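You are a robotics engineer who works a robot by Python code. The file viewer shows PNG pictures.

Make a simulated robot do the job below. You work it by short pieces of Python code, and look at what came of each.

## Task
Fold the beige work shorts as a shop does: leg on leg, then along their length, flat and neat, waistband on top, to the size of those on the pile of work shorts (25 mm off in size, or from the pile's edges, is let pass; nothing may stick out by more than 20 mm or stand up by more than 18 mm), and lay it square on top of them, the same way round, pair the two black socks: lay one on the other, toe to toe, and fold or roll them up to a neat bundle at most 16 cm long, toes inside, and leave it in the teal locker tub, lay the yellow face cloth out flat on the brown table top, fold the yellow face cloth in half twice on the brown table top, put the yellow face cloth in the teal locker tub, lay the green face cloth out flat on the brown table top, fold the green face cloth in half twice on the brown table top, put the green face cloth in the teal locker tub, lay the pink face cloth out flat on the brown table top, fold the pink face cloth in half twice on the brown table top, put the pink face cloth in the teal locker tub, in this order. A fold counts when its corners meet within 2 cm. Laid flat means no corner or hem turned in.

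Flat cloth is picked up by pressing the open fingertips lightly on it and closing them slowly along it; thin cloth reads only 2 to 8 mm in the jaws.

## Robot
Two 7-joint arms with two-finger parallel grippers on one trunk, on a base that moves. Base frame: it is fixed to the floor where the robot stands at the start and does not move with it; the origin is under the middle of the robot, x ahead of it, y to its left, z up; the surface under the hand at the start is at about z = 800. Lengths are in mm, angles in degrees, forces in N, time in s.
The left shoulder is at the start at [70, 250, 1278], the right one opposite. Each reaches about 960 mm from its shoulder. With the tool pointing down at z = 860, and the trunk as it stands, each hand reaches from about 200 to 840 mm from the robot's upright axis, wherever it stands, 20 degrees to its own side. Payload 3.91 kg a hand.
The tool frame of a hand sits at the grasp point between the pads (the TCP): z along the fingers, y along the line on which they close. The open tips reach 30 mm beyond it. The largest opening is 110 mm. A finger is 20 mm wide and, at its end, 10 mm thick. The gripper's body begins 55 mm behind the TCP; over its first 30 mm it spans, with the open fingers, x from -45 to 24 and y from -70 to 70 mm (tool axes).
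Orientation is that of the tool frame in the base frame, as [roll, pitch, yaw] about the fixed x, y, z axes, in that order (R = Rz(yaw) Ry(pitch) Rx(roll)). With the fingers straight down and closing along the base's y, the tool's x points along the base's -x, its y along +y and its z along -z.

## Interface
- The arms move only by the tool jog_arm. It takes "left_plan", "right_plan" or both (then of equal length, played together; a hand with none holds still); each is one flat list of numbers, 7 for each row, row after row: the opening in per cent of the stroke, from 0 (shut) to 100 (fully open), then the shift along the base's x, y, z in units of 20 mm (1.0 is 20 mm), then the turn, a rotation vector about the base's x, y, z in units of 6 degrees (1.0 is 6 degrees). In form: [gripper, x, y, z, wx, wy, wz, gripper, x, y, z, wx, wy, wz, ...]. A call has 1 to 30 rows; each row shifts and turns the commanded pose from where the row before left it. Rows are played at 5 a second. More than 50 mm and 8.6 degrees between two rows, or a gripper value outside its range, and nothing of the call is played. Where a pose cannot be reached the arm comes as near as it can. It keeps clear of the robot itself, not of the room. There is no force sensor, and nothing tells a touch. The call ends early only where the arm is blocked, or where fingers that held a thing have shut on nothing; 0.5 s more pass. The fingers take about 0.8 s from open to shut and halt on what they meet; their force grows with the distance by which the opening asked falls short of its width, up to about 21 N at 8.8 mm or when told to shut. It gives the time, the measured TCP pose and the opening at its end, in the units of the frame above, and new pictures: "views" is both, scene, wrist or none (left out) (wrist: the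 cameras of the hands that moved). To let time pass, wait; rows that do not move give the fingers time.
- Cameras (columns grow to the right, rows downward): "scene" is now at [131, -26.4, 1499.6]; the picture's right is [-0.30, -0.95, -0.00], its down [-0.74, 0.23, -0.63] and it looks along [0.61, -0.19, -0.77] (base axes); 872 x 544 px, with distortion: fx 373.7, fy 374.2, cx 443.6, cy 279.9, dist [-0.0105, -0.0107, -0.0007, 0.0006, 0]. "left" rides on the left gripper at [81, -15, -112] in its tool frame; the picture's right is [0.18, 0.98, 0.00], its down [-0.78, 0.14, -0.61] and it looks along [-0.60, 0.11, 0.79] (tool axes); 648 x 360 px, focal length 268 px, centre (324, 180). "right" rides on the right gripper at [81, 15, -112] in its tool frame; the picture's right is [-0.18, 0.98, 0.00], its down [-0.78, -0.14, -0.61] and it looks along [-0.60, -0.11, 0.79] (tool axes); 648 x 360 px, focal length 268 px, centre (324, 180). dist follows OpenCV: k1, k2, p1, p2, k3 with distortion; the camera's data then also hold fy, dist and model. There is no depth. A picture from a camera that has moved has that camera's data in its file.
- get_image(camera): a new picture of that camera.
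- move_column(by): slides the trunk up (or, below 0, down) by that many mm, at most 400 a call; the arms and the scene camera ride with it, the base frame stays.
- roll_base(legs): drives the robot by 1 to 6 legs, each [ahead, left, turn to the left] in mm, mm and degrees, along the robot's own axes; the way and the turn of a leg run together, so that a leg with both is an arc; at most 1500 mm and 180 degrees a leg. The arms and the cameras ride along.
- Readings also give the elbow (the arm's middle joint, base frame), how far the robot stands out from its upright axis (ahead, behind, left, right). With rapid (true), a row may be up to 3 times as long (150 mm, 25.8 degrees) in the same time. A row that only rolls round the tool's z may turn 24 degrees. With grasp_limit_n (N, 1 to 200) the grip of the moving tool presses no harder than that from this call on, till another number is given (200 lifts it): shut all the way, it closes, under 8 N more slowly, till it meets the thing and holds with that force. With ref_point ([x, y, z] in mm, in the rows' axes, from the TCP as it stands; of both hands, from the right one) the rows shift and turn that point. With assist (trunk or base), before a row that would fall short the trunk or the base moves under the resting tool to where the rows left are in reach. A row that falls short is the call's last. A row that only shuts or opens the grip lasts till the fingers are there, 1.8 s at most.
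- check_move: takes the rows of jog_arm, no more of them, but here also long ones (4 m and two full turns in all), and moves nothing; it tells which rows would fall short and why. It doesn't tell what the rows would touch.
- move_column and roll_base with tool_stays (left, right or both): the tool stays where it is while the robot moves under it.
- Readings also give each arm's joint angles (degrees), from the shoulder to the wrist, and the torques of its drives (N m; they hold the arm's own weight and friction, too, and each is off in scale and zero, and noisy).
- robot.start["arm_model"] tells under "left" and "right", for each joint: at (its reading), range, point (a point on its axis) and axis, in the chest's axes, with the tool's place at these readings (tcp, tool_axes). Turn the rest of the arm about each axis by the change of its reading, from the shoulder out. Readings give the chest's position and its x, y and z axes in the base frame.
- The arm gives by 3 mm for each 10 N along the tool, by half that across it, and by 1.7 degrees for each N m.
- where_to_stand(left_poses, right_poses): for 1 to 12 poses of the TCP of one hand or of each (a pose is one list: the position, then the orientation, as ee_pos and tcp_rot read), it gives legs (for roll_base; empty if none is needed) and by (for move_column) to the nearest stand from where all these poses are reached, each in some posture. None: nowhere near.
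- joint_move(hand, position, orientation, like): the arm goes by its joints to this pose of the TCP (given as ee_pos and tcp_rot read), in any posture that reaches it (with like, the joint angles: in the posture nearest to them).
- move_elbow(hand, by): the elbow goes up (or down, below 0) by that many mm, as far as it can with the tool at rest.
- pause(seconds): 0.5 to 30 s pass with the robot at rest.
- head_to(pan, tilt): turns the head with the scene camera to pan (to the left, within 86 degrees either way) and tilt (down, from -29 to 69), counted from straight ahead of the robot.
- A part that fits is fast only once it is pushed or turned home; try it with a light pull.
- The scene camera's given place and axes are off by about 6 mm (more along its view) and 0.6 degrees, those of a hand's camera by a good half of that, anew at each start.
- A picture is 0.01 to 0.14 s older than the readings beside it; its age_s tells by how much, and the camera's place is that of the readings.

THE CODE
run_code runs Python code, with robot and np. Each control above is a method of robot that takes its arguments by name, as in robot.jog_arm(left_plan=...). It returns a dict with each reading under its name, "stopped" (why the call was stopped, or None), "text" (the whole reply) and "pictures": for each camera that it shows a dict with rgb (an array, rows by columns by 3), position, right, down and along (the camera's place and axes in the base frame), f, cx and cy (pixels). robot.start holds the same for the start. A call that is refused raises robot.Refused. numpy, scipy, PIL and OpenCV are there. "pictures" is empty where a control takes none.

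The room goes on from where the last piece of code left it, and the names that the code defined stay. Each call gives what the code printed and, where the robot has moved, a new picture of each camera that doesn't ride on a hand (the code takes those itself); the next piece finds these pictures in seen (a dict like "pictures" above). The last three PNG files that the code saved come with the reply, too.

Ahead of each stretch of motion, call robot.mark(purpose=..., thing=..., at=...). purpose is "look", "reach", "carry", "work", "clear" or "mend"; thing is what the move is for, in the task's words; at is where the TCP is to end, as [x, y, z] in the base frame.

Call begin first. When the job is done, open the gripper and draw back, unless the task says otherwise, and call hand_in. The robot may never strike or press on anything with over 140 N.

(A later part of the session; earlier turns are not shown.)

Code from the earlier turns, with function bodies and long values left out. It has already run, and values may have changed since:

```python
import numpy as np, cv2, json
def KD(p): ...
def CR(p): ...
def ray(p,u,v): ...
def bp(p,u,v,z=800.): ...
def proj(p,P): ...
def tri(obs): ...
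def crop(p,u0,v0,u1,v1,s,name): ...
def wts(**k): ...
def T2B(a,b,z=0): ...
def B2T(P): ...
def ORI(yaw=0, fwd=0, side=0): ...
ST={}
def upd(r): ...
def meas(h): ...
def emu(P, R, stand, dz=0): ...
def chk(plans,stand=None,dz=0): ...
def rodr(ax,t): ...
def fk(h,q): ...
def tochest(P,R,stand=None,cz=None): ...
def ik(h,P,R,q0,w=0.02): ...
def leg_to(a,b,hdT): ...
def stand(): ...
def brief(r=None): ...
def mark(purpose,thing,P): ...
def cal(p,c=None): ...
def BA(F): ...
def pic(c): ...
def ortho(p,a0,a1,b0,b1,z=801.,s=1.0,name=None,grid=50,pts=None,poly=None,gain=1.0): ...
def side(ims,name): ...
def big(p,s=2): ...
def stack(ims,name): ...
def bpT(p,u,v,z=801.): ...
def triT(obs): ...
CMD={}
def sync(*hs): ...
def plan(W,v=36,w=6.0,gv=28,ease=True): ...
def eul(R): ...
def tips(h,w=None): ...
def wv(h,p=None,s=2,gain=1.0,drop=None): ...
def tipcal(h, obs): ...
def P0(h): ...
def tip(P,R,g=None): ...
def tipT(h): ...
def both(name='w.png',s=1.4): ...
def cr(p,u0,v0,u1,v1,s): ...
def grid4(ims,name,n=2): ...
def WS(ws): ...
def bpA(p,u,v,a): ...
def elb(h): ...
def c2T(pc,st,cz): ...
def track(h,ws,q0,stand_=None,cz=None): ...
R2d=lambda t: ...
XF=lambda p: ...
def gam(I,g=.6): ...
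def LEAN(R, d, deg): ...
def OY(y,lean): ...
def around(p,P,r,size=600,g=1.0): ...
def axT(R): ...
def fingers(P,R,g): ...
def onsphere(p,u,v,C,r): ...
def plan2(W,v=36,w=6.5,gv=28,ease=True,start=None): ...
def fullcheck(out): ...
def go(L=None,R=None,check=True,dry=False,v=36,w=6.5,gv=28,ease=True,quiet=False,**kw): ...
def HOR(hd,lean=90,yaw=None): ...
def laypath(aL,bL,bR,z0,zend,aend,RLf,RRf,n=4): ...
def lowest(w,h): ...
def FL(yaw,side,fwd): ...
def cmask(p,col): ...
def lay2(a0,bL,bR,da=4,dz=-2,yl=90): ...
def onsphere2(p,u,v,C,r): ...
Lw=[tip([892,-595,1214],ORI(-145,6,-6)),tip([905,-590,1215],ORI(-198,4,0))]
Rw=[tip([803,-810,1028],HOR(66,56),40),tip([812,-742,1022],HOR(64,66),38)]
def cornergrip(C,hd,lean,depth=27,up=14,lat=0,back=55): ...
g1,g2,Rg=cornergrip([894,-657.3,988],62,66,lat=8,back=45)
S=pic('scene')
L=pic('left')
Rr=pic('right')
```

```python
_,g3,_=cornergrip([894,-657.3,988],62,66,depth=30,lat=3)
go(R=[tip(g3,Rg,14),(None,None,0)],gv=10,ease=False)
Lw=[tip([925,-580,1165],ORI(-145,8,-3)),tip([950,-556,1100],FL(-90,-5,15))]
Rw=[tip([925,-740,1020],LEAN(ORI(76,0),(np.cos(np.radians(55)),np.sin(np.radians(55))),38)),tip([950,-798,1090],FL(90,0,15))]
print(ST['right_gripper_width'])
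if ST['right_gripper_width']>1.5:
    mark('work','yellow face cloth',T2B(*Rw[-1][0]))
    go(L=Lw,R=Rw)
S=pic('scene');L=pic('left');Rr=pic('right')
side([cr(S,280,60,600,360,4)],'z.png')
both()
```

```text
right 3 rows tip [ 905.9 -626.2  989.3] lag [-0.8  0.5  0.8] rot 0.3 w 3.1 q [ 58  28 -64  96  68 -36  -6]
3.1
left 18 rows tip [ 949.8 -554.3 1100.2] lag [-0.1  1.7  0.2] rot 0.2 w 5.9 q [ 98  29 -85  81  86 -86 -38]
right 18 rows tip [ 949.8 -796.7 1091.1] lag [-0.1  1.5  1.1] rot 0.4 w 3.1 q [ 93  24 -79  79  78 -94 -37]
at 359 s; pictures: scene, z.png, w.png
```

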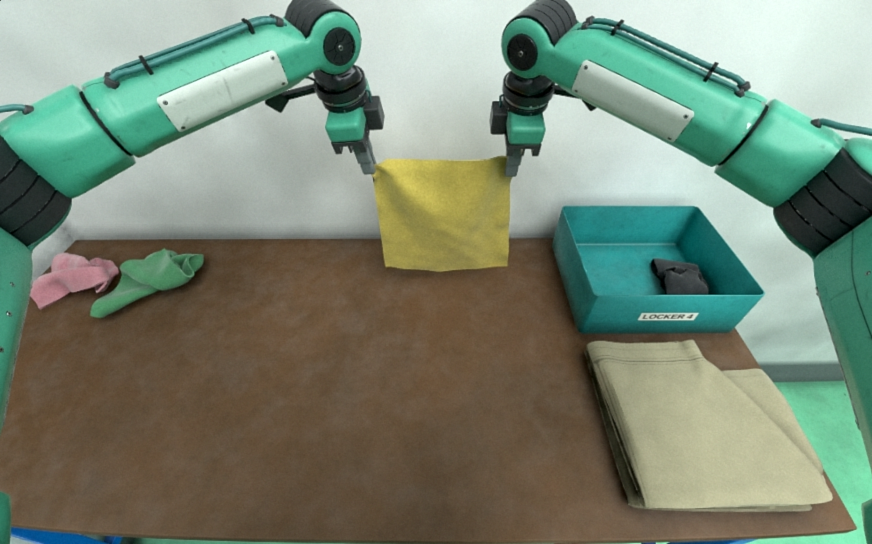

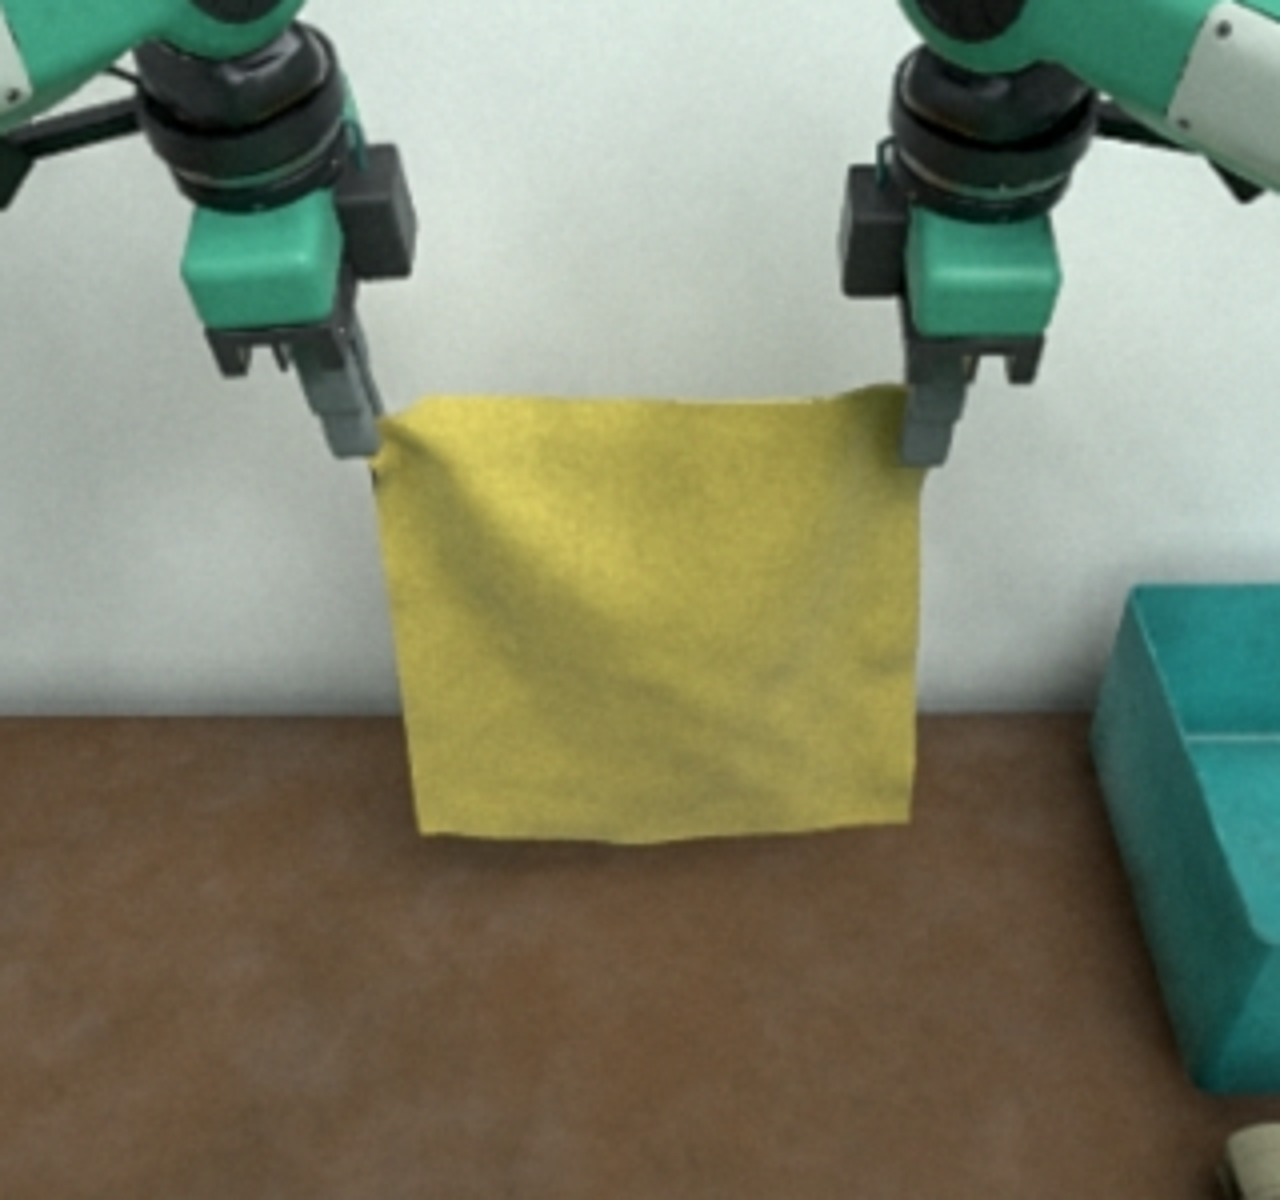

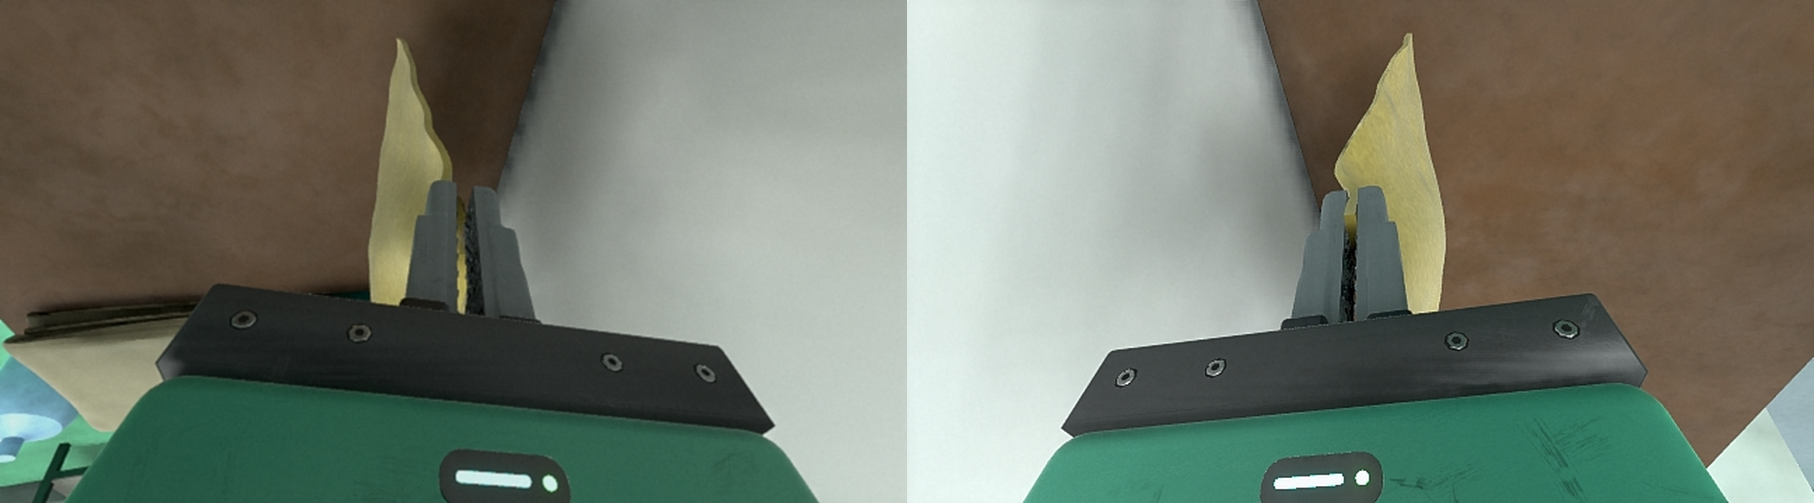

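```python
def layflat(bL,bR,yl=-90,sl=-5,sr=0,dzL=0,daL=0,a0=950):
    pts=[(0,1057,18),(-67,989,28),(-153,899,38),(-214,838,44),(-252,812,46)]
    Lw=[tip([a0+a-daL*min(1,(i+1)/3),bL,z+2+dzL*max(0,1-i/3)],FL(yl,sl,f)) for i,(a,z,f) in enumerate(pts)]
    Rw=[tip([a0+a,bR,z],FL(90,sr,f)) for a,z,f in pts]
    return Lw,Rw
Lw,Rw=layflat(-553,-801,dzL=8,daL=9,a0=952)
track('left',WS(Lw),np.array(ST['left_joint angles']));track('right',WS(Rw),np.array(ST['right_joint angles']))
print(lowest(Lw[-1],'left'))
mark('work','yellow face cloth',T2B(*Rw[-1][0]))
go(L=Lw,R=Rw,v=26)
print(elb('left'),elb('right'))
S=pic('scene');L=pic('left');Rr=pic('right')
side([cr(S,280,230,600,470,4)],'z.png')
both()
```

```text
left [ 940. -550. 1095.] q [ 95.  30. -87.  83.  82. -82. -37.] err 0.0 elbowT [ 649. -248. 1234.]
left [ 865. -550. 1023.] q [ 88.  38. -90. 106.  64. -75. -20.] err 0.0 elbowT [ 621. -198. 1192.]
left [ 772. -550.  927.] q [ 75.  43. -95. 124.  35. -76.  -2.] err 0.0 elbowT [ 591. -172. 1124.]
left [ 708. -550.  861.] q [  65.   43. -102.  130.   12.  -79.    8.] err 0.0 elbowT [ 569. -170. 1069.]
left [ 670. -550.  835.] q [  60.   43. -106.  132.    2.  -83.   11.] err 0.0 elbowT [ 557. -172. 1043.]
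right [ 943. -801. 1086.] q [ 90.  26. -80.  82.  74. -89. -36.] err 0.0 elbowT [  658. -1089.  1205.]
right [ 871. -801. 1015.] q [ 82.  34. -83. 104.  58. -84. -21.] err 0.0 elbowT [  630. -1138.  1161.]
right [ 781. -801.  923.] q [ 71.  39. -90. 121.  33. -83.  -4.] err 0.0 elbowT [  597. -1165.  1097.]
right [ 717. -801.  860.] q [ 62.  39. -98. 127.  13. -86.   5.] err 0.0 elbowT [  573. -1168.  1049.]
right [ 678. -801.  833.] q [  57.   39. -102.  129.    4.  -89.    9.] err 0.0 elbowT [  560. -1166.  1025.]
{'body': np.float64(826.8), 'tip': np.float64(804.8), 'cam': np.float64(874.7)}
left 18 rows tip [ 690.2 -552.1  814. ] lag [-0.7  1.   0. ] rot 0.3 w 5.9 q [  64   42 -110  133    2  -83   15]
right 18 rows tip [ 700.2 -801.3  812.9] lag [ 0.3 -0.3  1. ] rot 0.1 w 3.1 q [  60   38 -105  130    5  -89   12]
[ 570. -176. 1060.] [  572. -1164.  1036.]
at 364 s; pictures: scene, z.png, w.png
```

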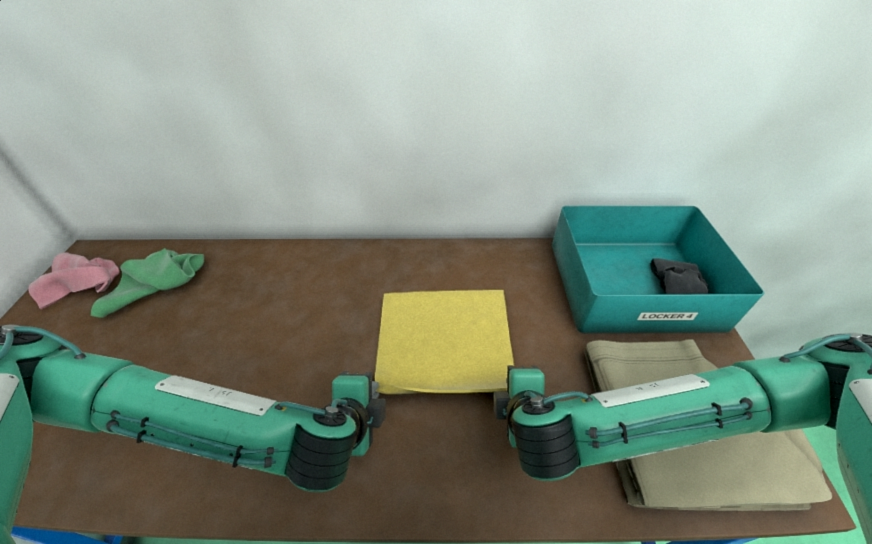

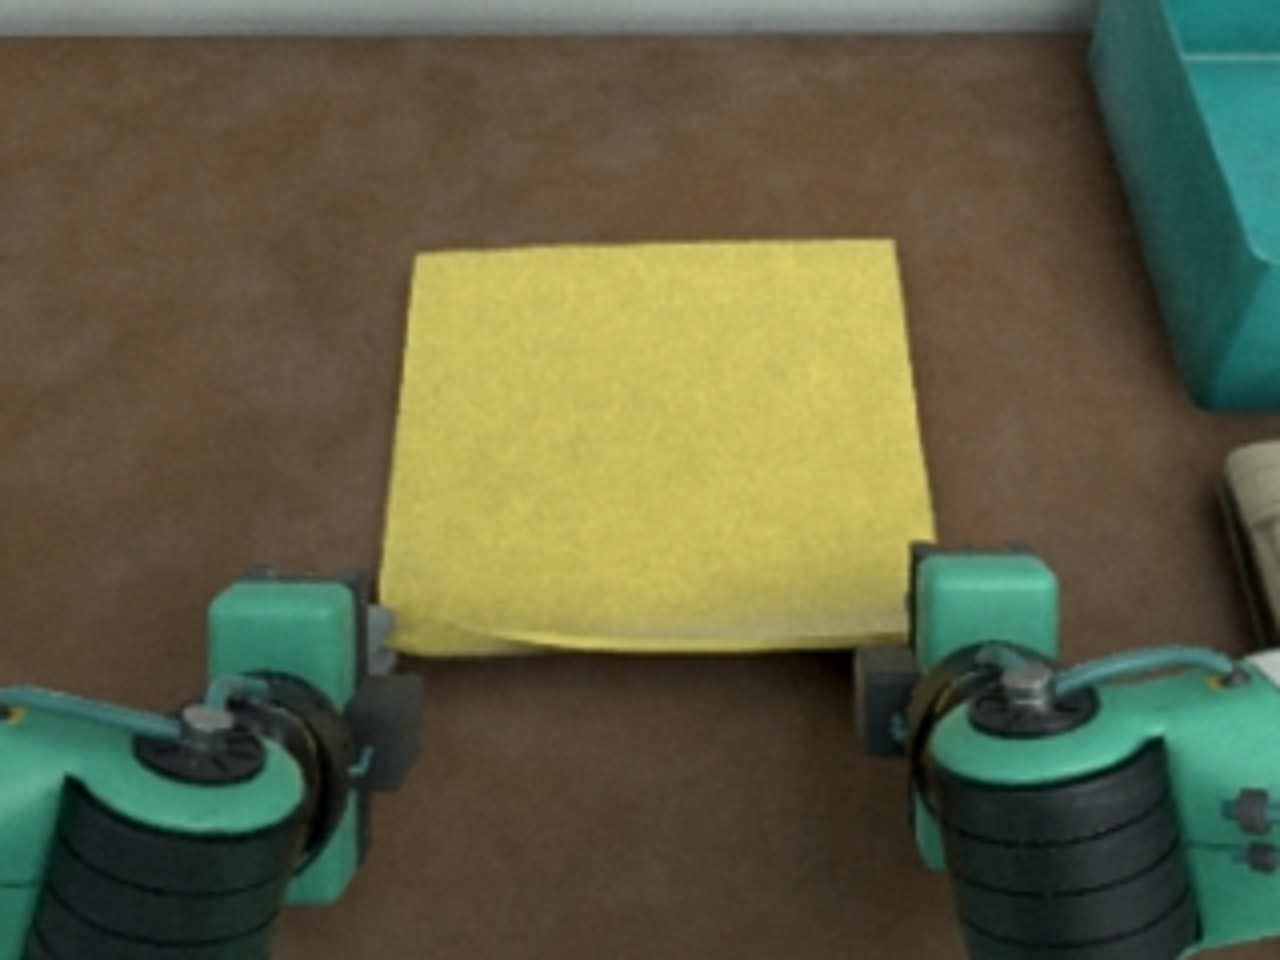

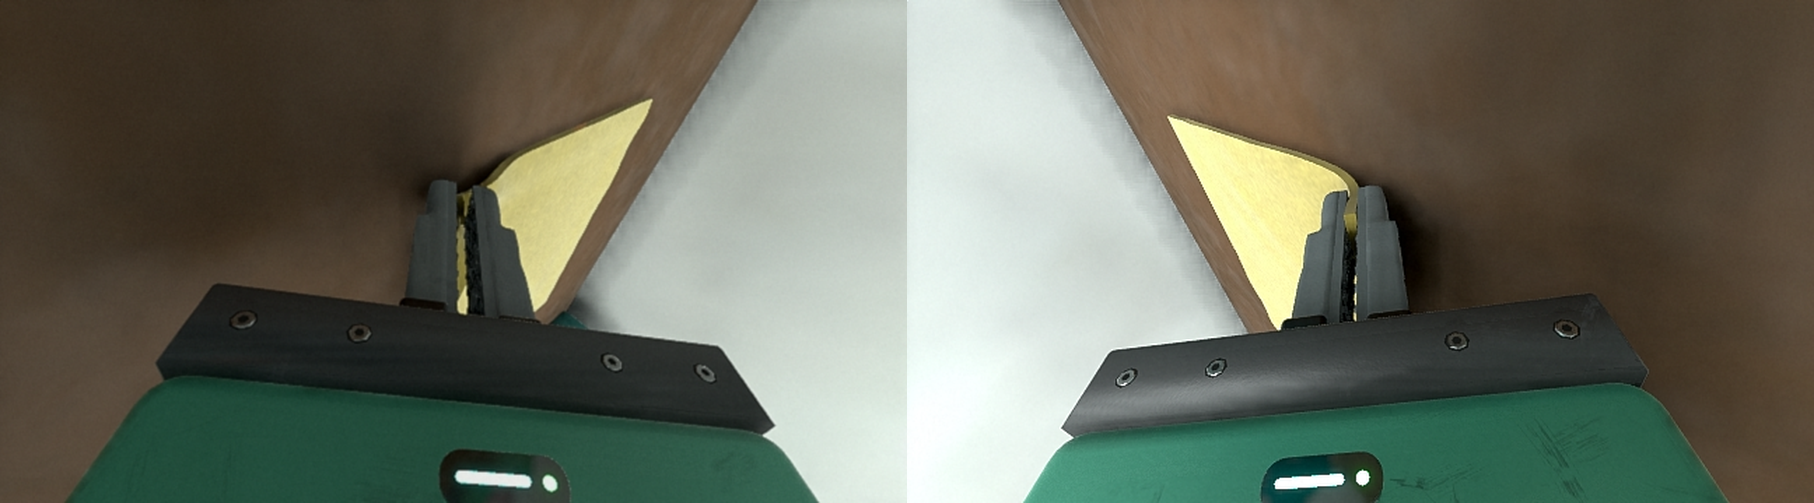

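```python
def release2(pL,pR,gap=24):
    RL=CMD['left'][1];RR=CMD['right'][1]; pL=np.array(pL,float);pR=np.array(pR,float)
    Lw=[tip(pL+[6,0,7],RL,gap),tip(pL+[-36,4,10],RL,gap+2),tip(pL+[-8,16,75],FL(-90,-3,32),40)]
    Rw=[tip(pR+[6,0,7],RR,gap),tip(pR+[-36,-4,10],RR,gap+2),tip(pR+[-8,-16,75],FL(90,3,32),40)]
    return Lw,Rw
Lw,Rw=release2([691,-553,814],[700,-801,812])
mark('clear','yellow face cloth',T2B(*Rw[2][0]))
go(L=Lw,R=Rw,v=[8,16,30],w=7.5,gv=12)
S=pic('scene');L=pic('left');Rr=pic('right')
o=ortho(S,620,980,-860,-500,804,2.5,'o.png',grid=20)
both()
```

```text
left 10 rows tip [ 682.6 -536.   889.5] lag [-0.3  1.2  0.5] rot 0.4 w 40.6 q [  75   46 -100  139   35  -84    7]
right 10 rows tip [ 692.2 -817.2  888.1] lag [ 0.2 -0.2  1.1] rot 0.2 w 40.2 q [ 70  45 -95 137  34 -86   4]
at 367 s; pictures: scene, o.png, w.png
```

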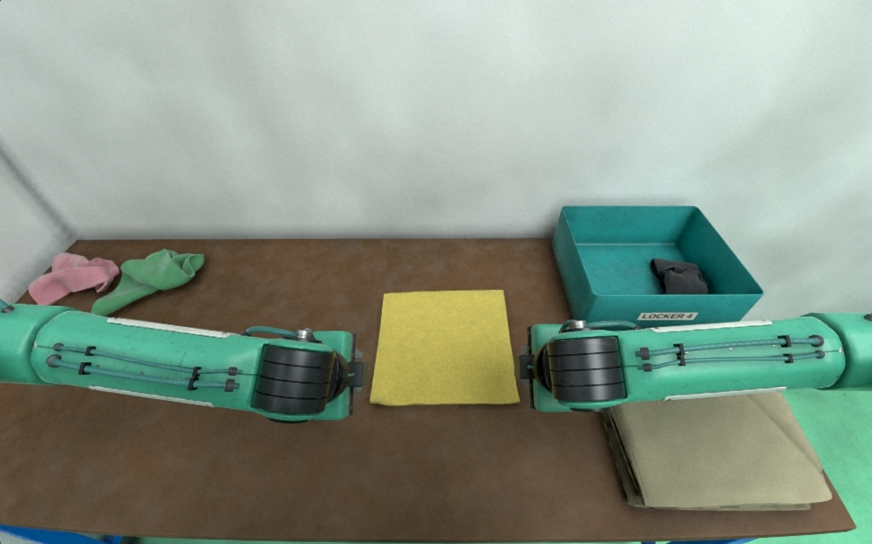

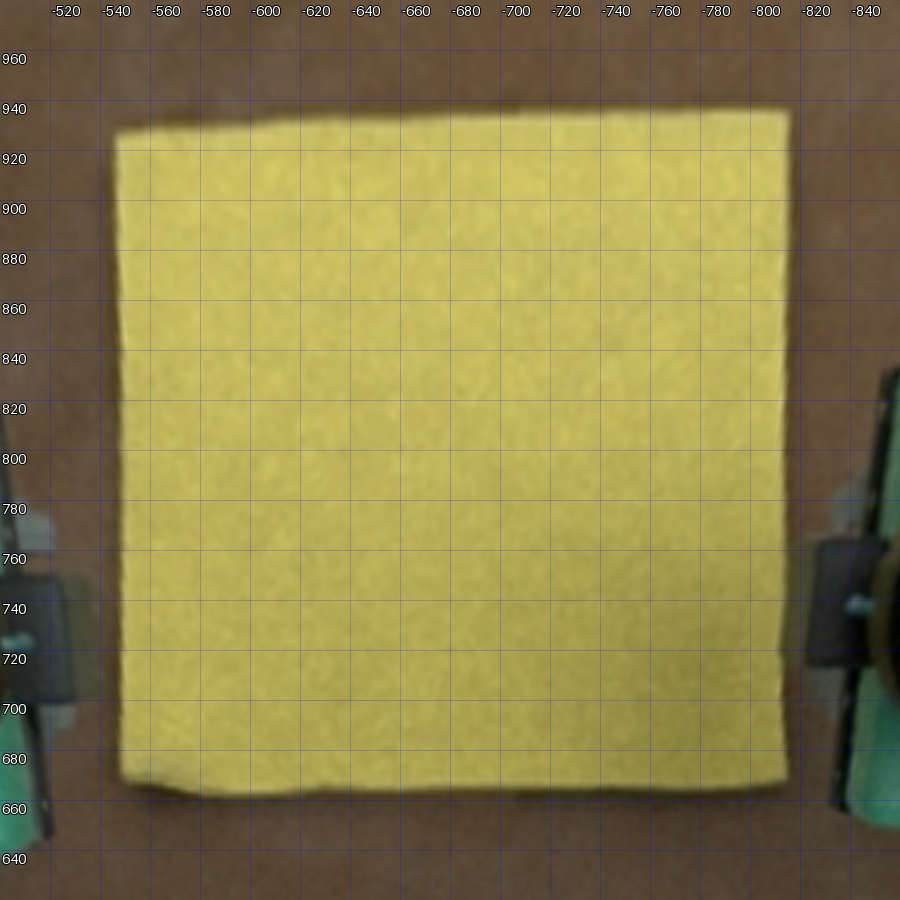

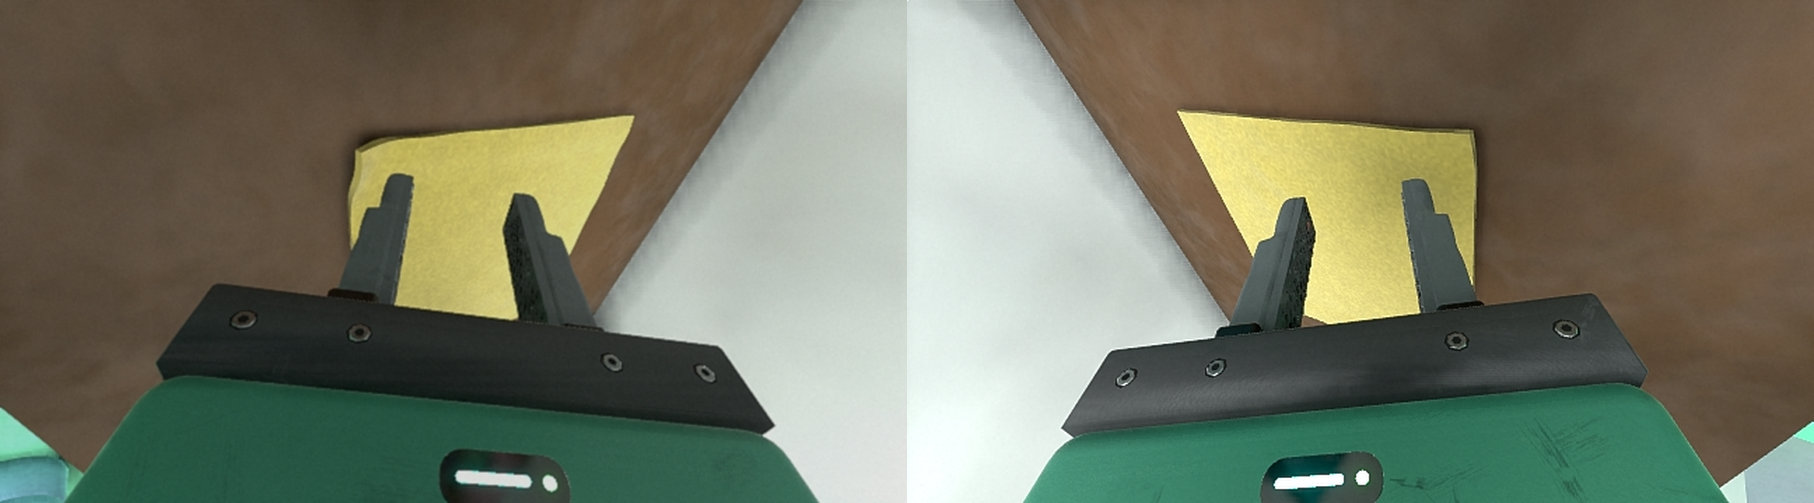

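```python
mark('reach','yellow face cloth',T2B(807,-791,870))
go(L=[tip([765,-562,875],ORI(-90,10),58),tip([798,-571,845],ORI(-90,0),60)],R=[tip([775,-797,875],ORI(90,10),58),tip([807,-791,845],ORI(90,0),60)],v=26)
S=pic('scene');L=pic('left');Rr=pic('right')
side([ortho(L,640,960,-660,-510,805,2.8,grid=20),ortho(Rr,640,960,-860,-710,803,2.8,grid=20)],'o.png')
```

```text
left 8 rows tip [ 796.9 -570.2  845.7] lag [-1.   0.9  0.7] rot 0.2 w 58.9 q [ 78  32 -94  98  78 -81 -22]
right 8 rows tip [ 806.7 -791.1  845.6] lag [-0.1  0.   0.6] rot 0.4 w 58.9 q [ 74  30 -89  96  76 -85 -25]
at 369 s; pictures: scene, o.png
```

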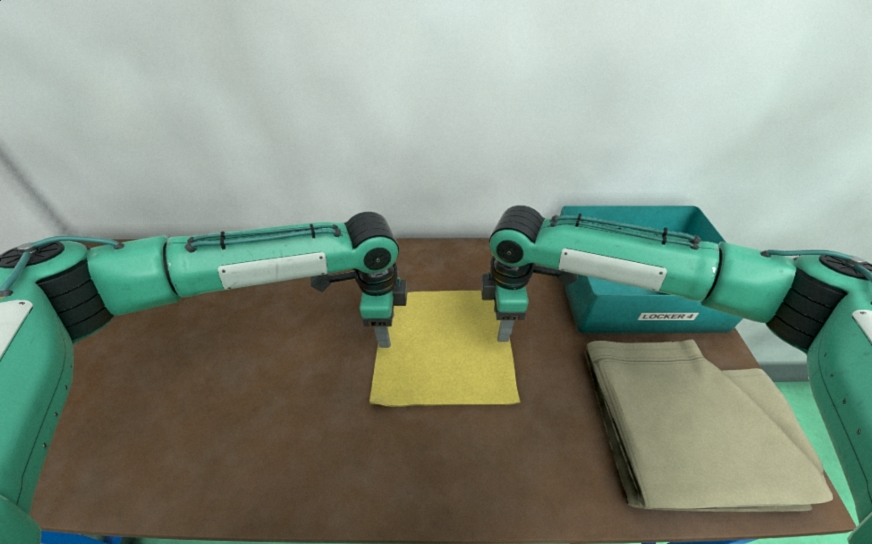

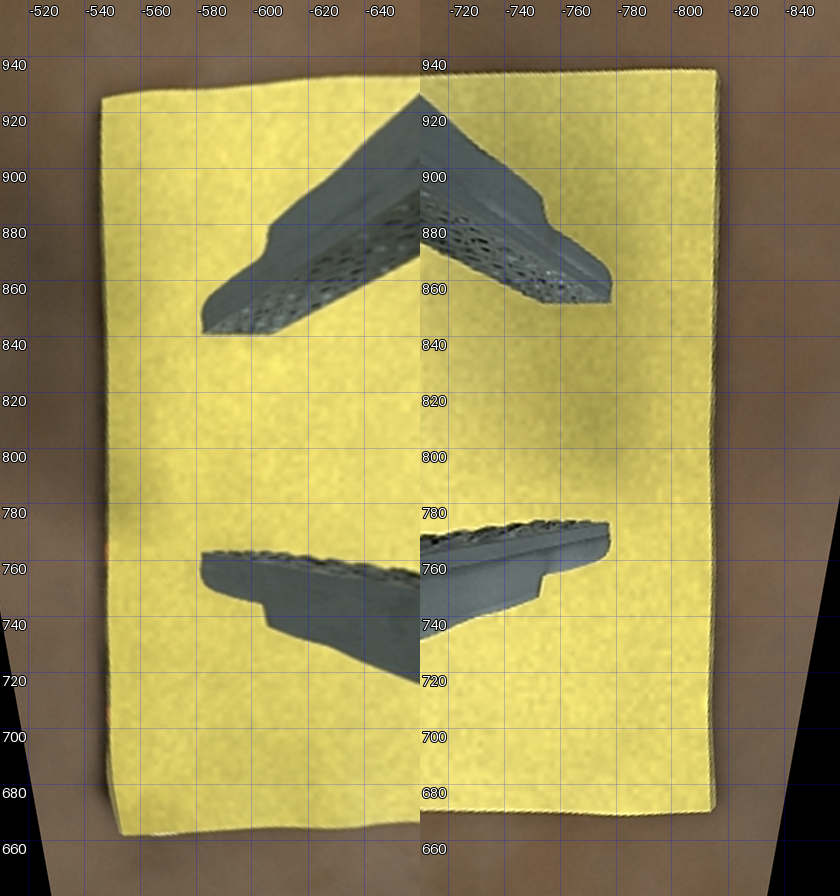

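```python
def fold1_pinch(aL,bL,aR,bR):
    th=np.degrees(np.arctan2(aR-aL,bL-bR))
    VL=ORI(-90+th,0);VR=ORI(90+th,0)
    go(L=[tip([aL,bL,812],VL,60),tip([aL,bL,801.5],VL,60)],R=[tip([aR,bR,810],VR,60),tip([aR,bR,799],VR,60)],v=[20,7])
    go(L=[(None,None,16),(None,None,0)],R=[(None,None,16),(None,None,0)],gv=6,ease=False)
fold1_pinch(798,-571,805.3,-792)
S=pic('scene');L=pic('left');Rr=pic('right')
side([ortho(L,640,960,-660,-510,805,2.8,grid=20),ortho(Rr,640,960,-860,-710,803,2.8,grid=20),ortho(S,640,960,-840,-520,804,2.8,grid=20)],'o.png')
```

```text
left 6 rows tip [ 797.8 -569.8  803.9] lag [-0.1  1.3  2.4] rot 0.2 w 58.9 q [ 74  31 -95  96  75 -78 -21]
right 6 rows tip [ 804.8 -792.   801.6] lag [-0.5  0.1  2.6] rot 0.2 w 58.9 q [ 71  30 -90  94  72 -82 -27]
left 9 rows tip [ 797.4 -570.5  804. ] lag [-0.5  0.5  2.5] rot 0.1 w 8.6 q [ 75  31 -96  95  76 -78 -21]
right 9 rows tip [ 805.1 -791.7  801.3] lag [-0.2  0.4  2.3] rot 0.2 w 5.1 q [ 71  30 -90  93  72 -82 -27]
at 377 s; pictures: scene, o.png
```

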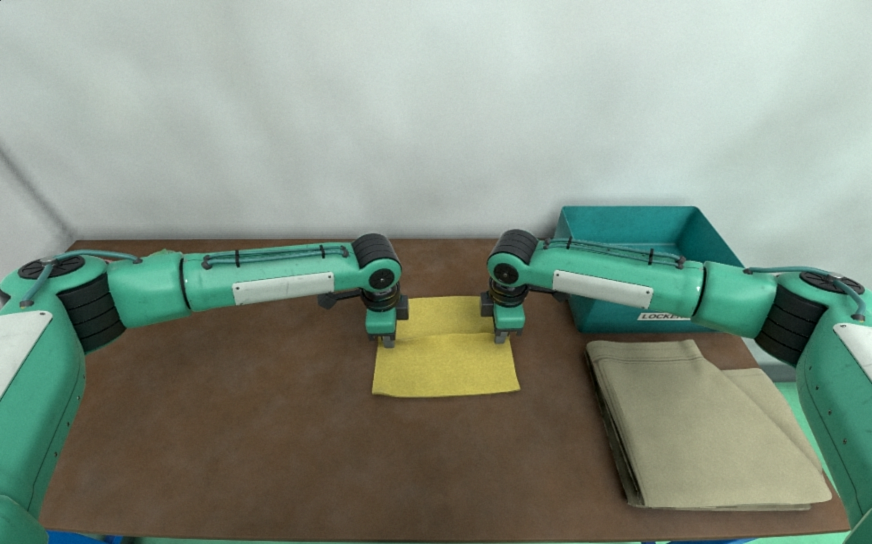

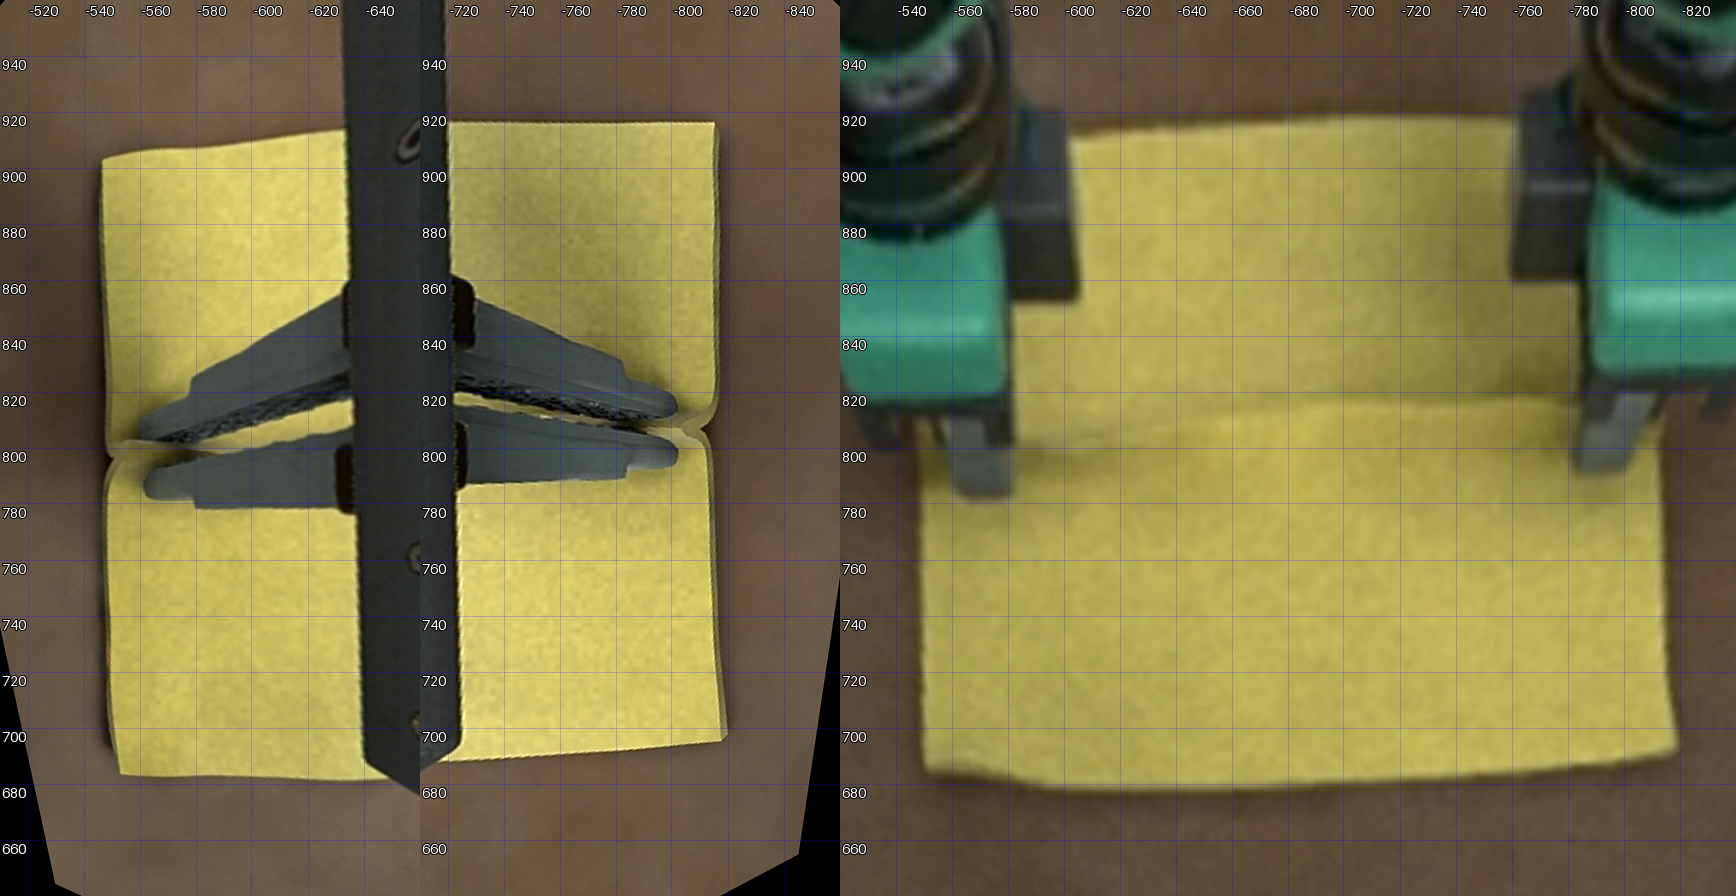

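```python
def fold1_lay(aL,bL,aR,bR,a0=852):
    Lw=[tip([aL+8,bL,880],FL(-90,0,8)),tip([a0-2,bL,934],FL(-90,0,36))]
    Rw=[tip([aR+8,bR-.5,878],FL(90,0,8)),tip([a0+2,bR-.5,932],FL(90,0,36))]
    L2,R2=lay2(a0-2,bL,bR-.5,yl=-90)
    mark('work',CL+' face cloth',T2B(*R2[-1][0]))
    go(L=Lw+L2,R=Rw+R2,v=[26,24,16,20,20,20])
CL='yellow'
fold1_lay(798,-571,805.3,-792)
print(elb('left'),elb('right'))
S=pic('scene');L=pic('left');Rr=pic('right')
both()
side([cr(S,330,260,560,440,5)],'z.png')
```

```text
left 21 rows tip [ 721.7 -570.5  814.4] lag [-0.2  0.6  0.5] rot 0.2 w 4.3 q [  67   36 -109  127   10  -87   15]
right 21 rows tip [ 725.8 -793.1  813. ] lag [-0.1 -0.6  1.1] rot 0.2 w 4.7 q [  62   37 -104  126    9  -86   10]
[ 602. -213. 1066.] [  582. -1156.  1044.]
at 382 s; pictures: scene, w.png, z.png
```

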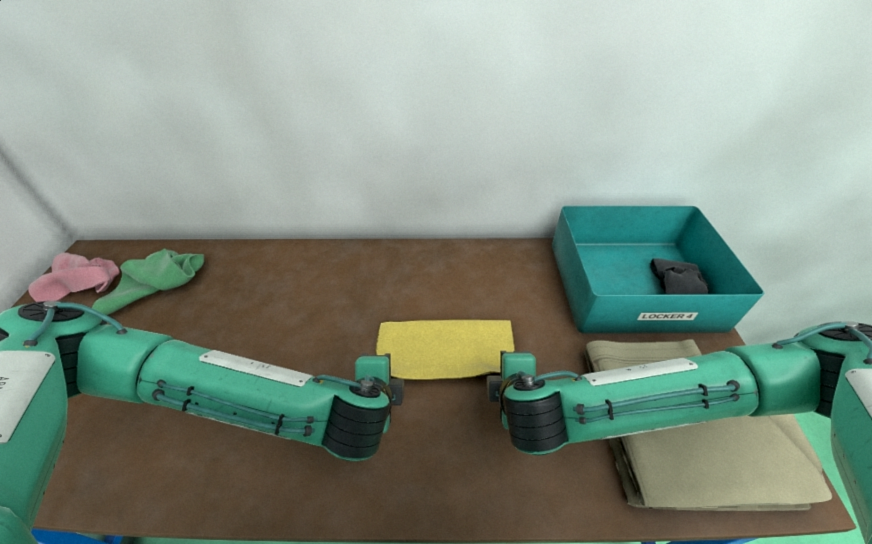

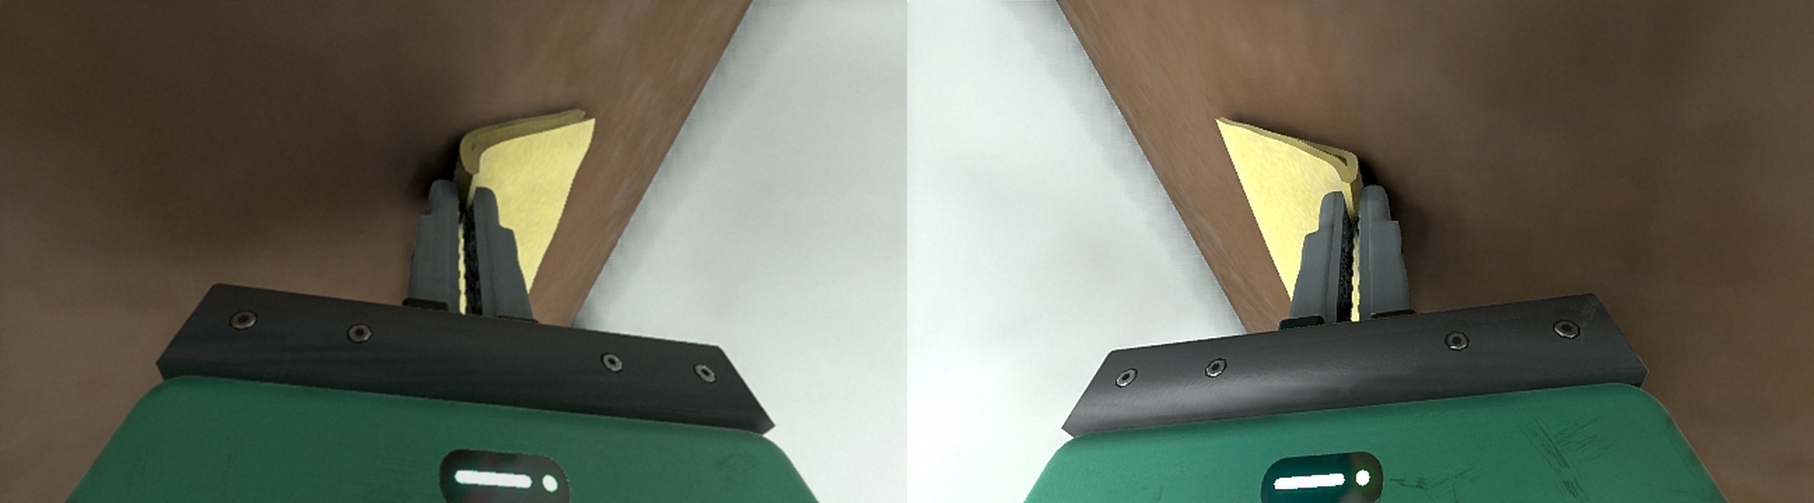

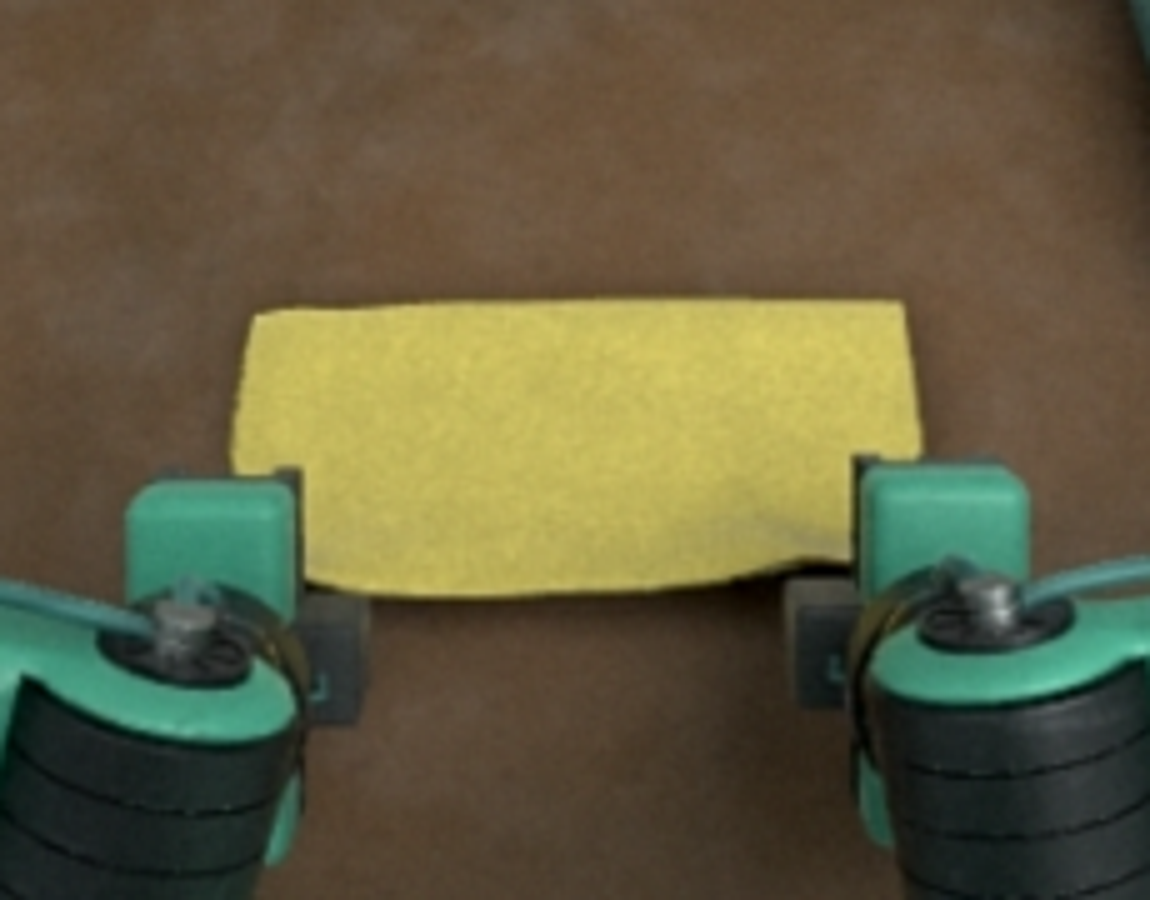

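```python
side([cr(Rr,200,60,350,170,6),cr(L,310,60,460,170,6)],'z.png')
RL=CMD['left'][1];RR=CMD['right'][1]
Lw=[tip([728,-571,821],RL,24),tip([694,-569,825],RL,26),tip([712,-590,885],FL(-68,0,32),44),tip([760,-730,890],ORI(-25,10),46),tip([779,-800,858],ORI(0,0),46)]
Rw=[tip([732,-792.5,819],RR,24),tip([698,-797,823],RR,26),tip([712,-835,895],FL(70,4,32),44),tip([745,-950,985],ORI(28,12,14),44),tip([760,-985,1000],ORI(5,5,20),44)]
track('left',WS(Lw),np.array(ST['left_joint angles']));track('right',WS(Rw),np.array(ST['right_joint angles']))
go(L=Lw,R=Rw,v=[8,16,30,36,30],w=7,gv=12,dry=True)
```

```text
left [ 707. -571.  842.] q [  68.   35. -109.  126.   12.  -86.   15.] err 0.0 elbowT [ 605. -214. 1070.]
left [ 673. -569.  846.] q [  67.   35. -110.  131.   10.  -91.   16.] err 0.0 elbowT [ 601. -213. 1062.]
left [ 696. -590.  910.] q [ 69.  34. -92. 129.  36. -93.  26.] err 0.0 elbowT [ 612. -220. 1077.]
left [ 755. -730.  920.] q [  64.   11.  -75.   99.   56. -101.   55.] err 0.0 elbowT [ 653. -373. 1034.]
left [ 779. -800.  888.] q [  61.   -1.  -71.   78.   57. -101.   72.] err 0.0 elbowT [ 647. -459. 1017.]
right [ 711. -792.  840.] q [  63.   37. -103.  125.   10.  -86.   10.] err 0.0 elbowT [  584. -1155.  1050.]
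right [ 677. -797.  844.] q [  62.   38. -104.  130.    8.  -90.   11.] err 0.0 elbowT [  577. -1160.  1044.]
right [ 696. -837.  920.] q [ 67.  49. -89. 134.  36. -82.  17.] err 0.0 elbowT [  548. -1217.  1097.]
right [ 739. -957. 1013.] q [ 73.  66. -72. 121.  84. -78.  27.] err 0.0 elbowT [  465. -1287.  1157.]
right [ 757. -995. 1028.] q [ 73.  68. -70. 111.  98. -80.  38.] err 0.0 elbowT [  455. -1292.  1162.]
23 rows; CHECK: every row is in reach
at 382 s; pictures: scene, z.png
```

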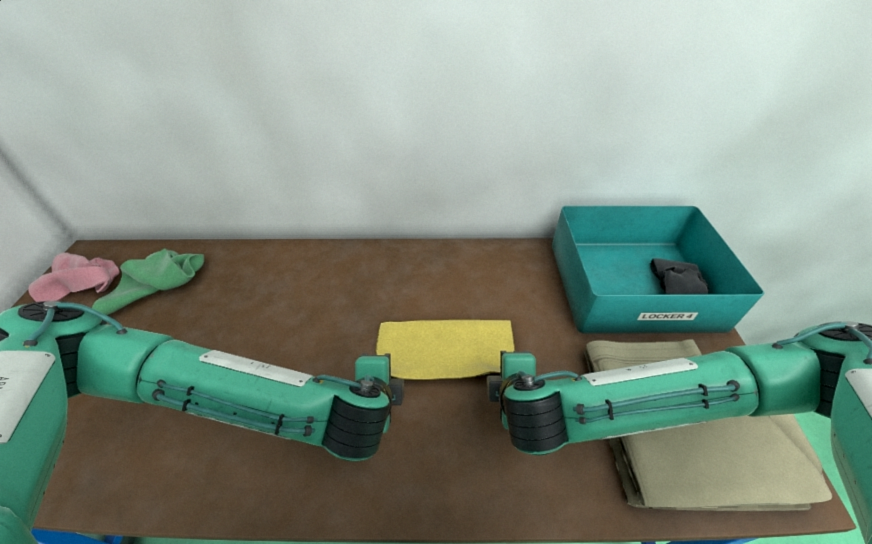

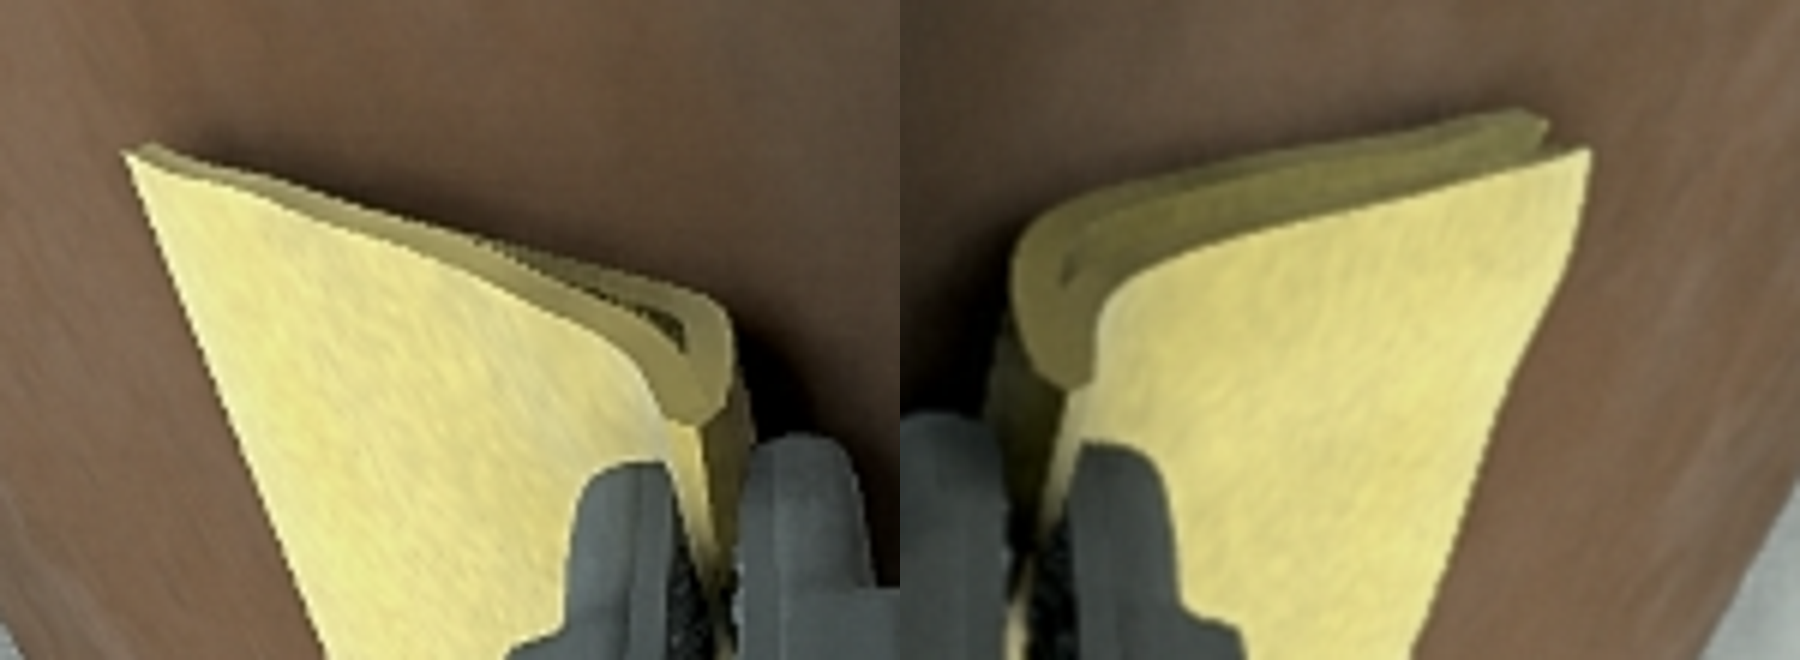

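```python
mark('reach','yellow face cloth',T2B(*Lw[-1][0]))
go(L=Lw,R=Rw,v=[8,16,30,36,30],w=7,gv=12)
S=pic('scene');L=pic('left');Rr=pic('right')
both()
side([ortho(S,680,880,-860,-520,808,2.8,grid=20),ortho(L,680,880,-860,-520,808.5,2.8,grid=20)],'o.png')
```

```text
left 23 rows tip [ 779.3 -798.8  857.7] lag [ 0.3  1.2 -0.3] rot 0.1 w 46.8 q [  61   -1  -71   80   57 -102   72]
right 23 rows tip [ 759.5 -985.  1001.1] lag [-0.3  0.   1.1] rot 0.4 w 44.9 q [ 72  67 -67 112  97 -81  39]
at 388 s; pictures: scene, w.png, o.png
```

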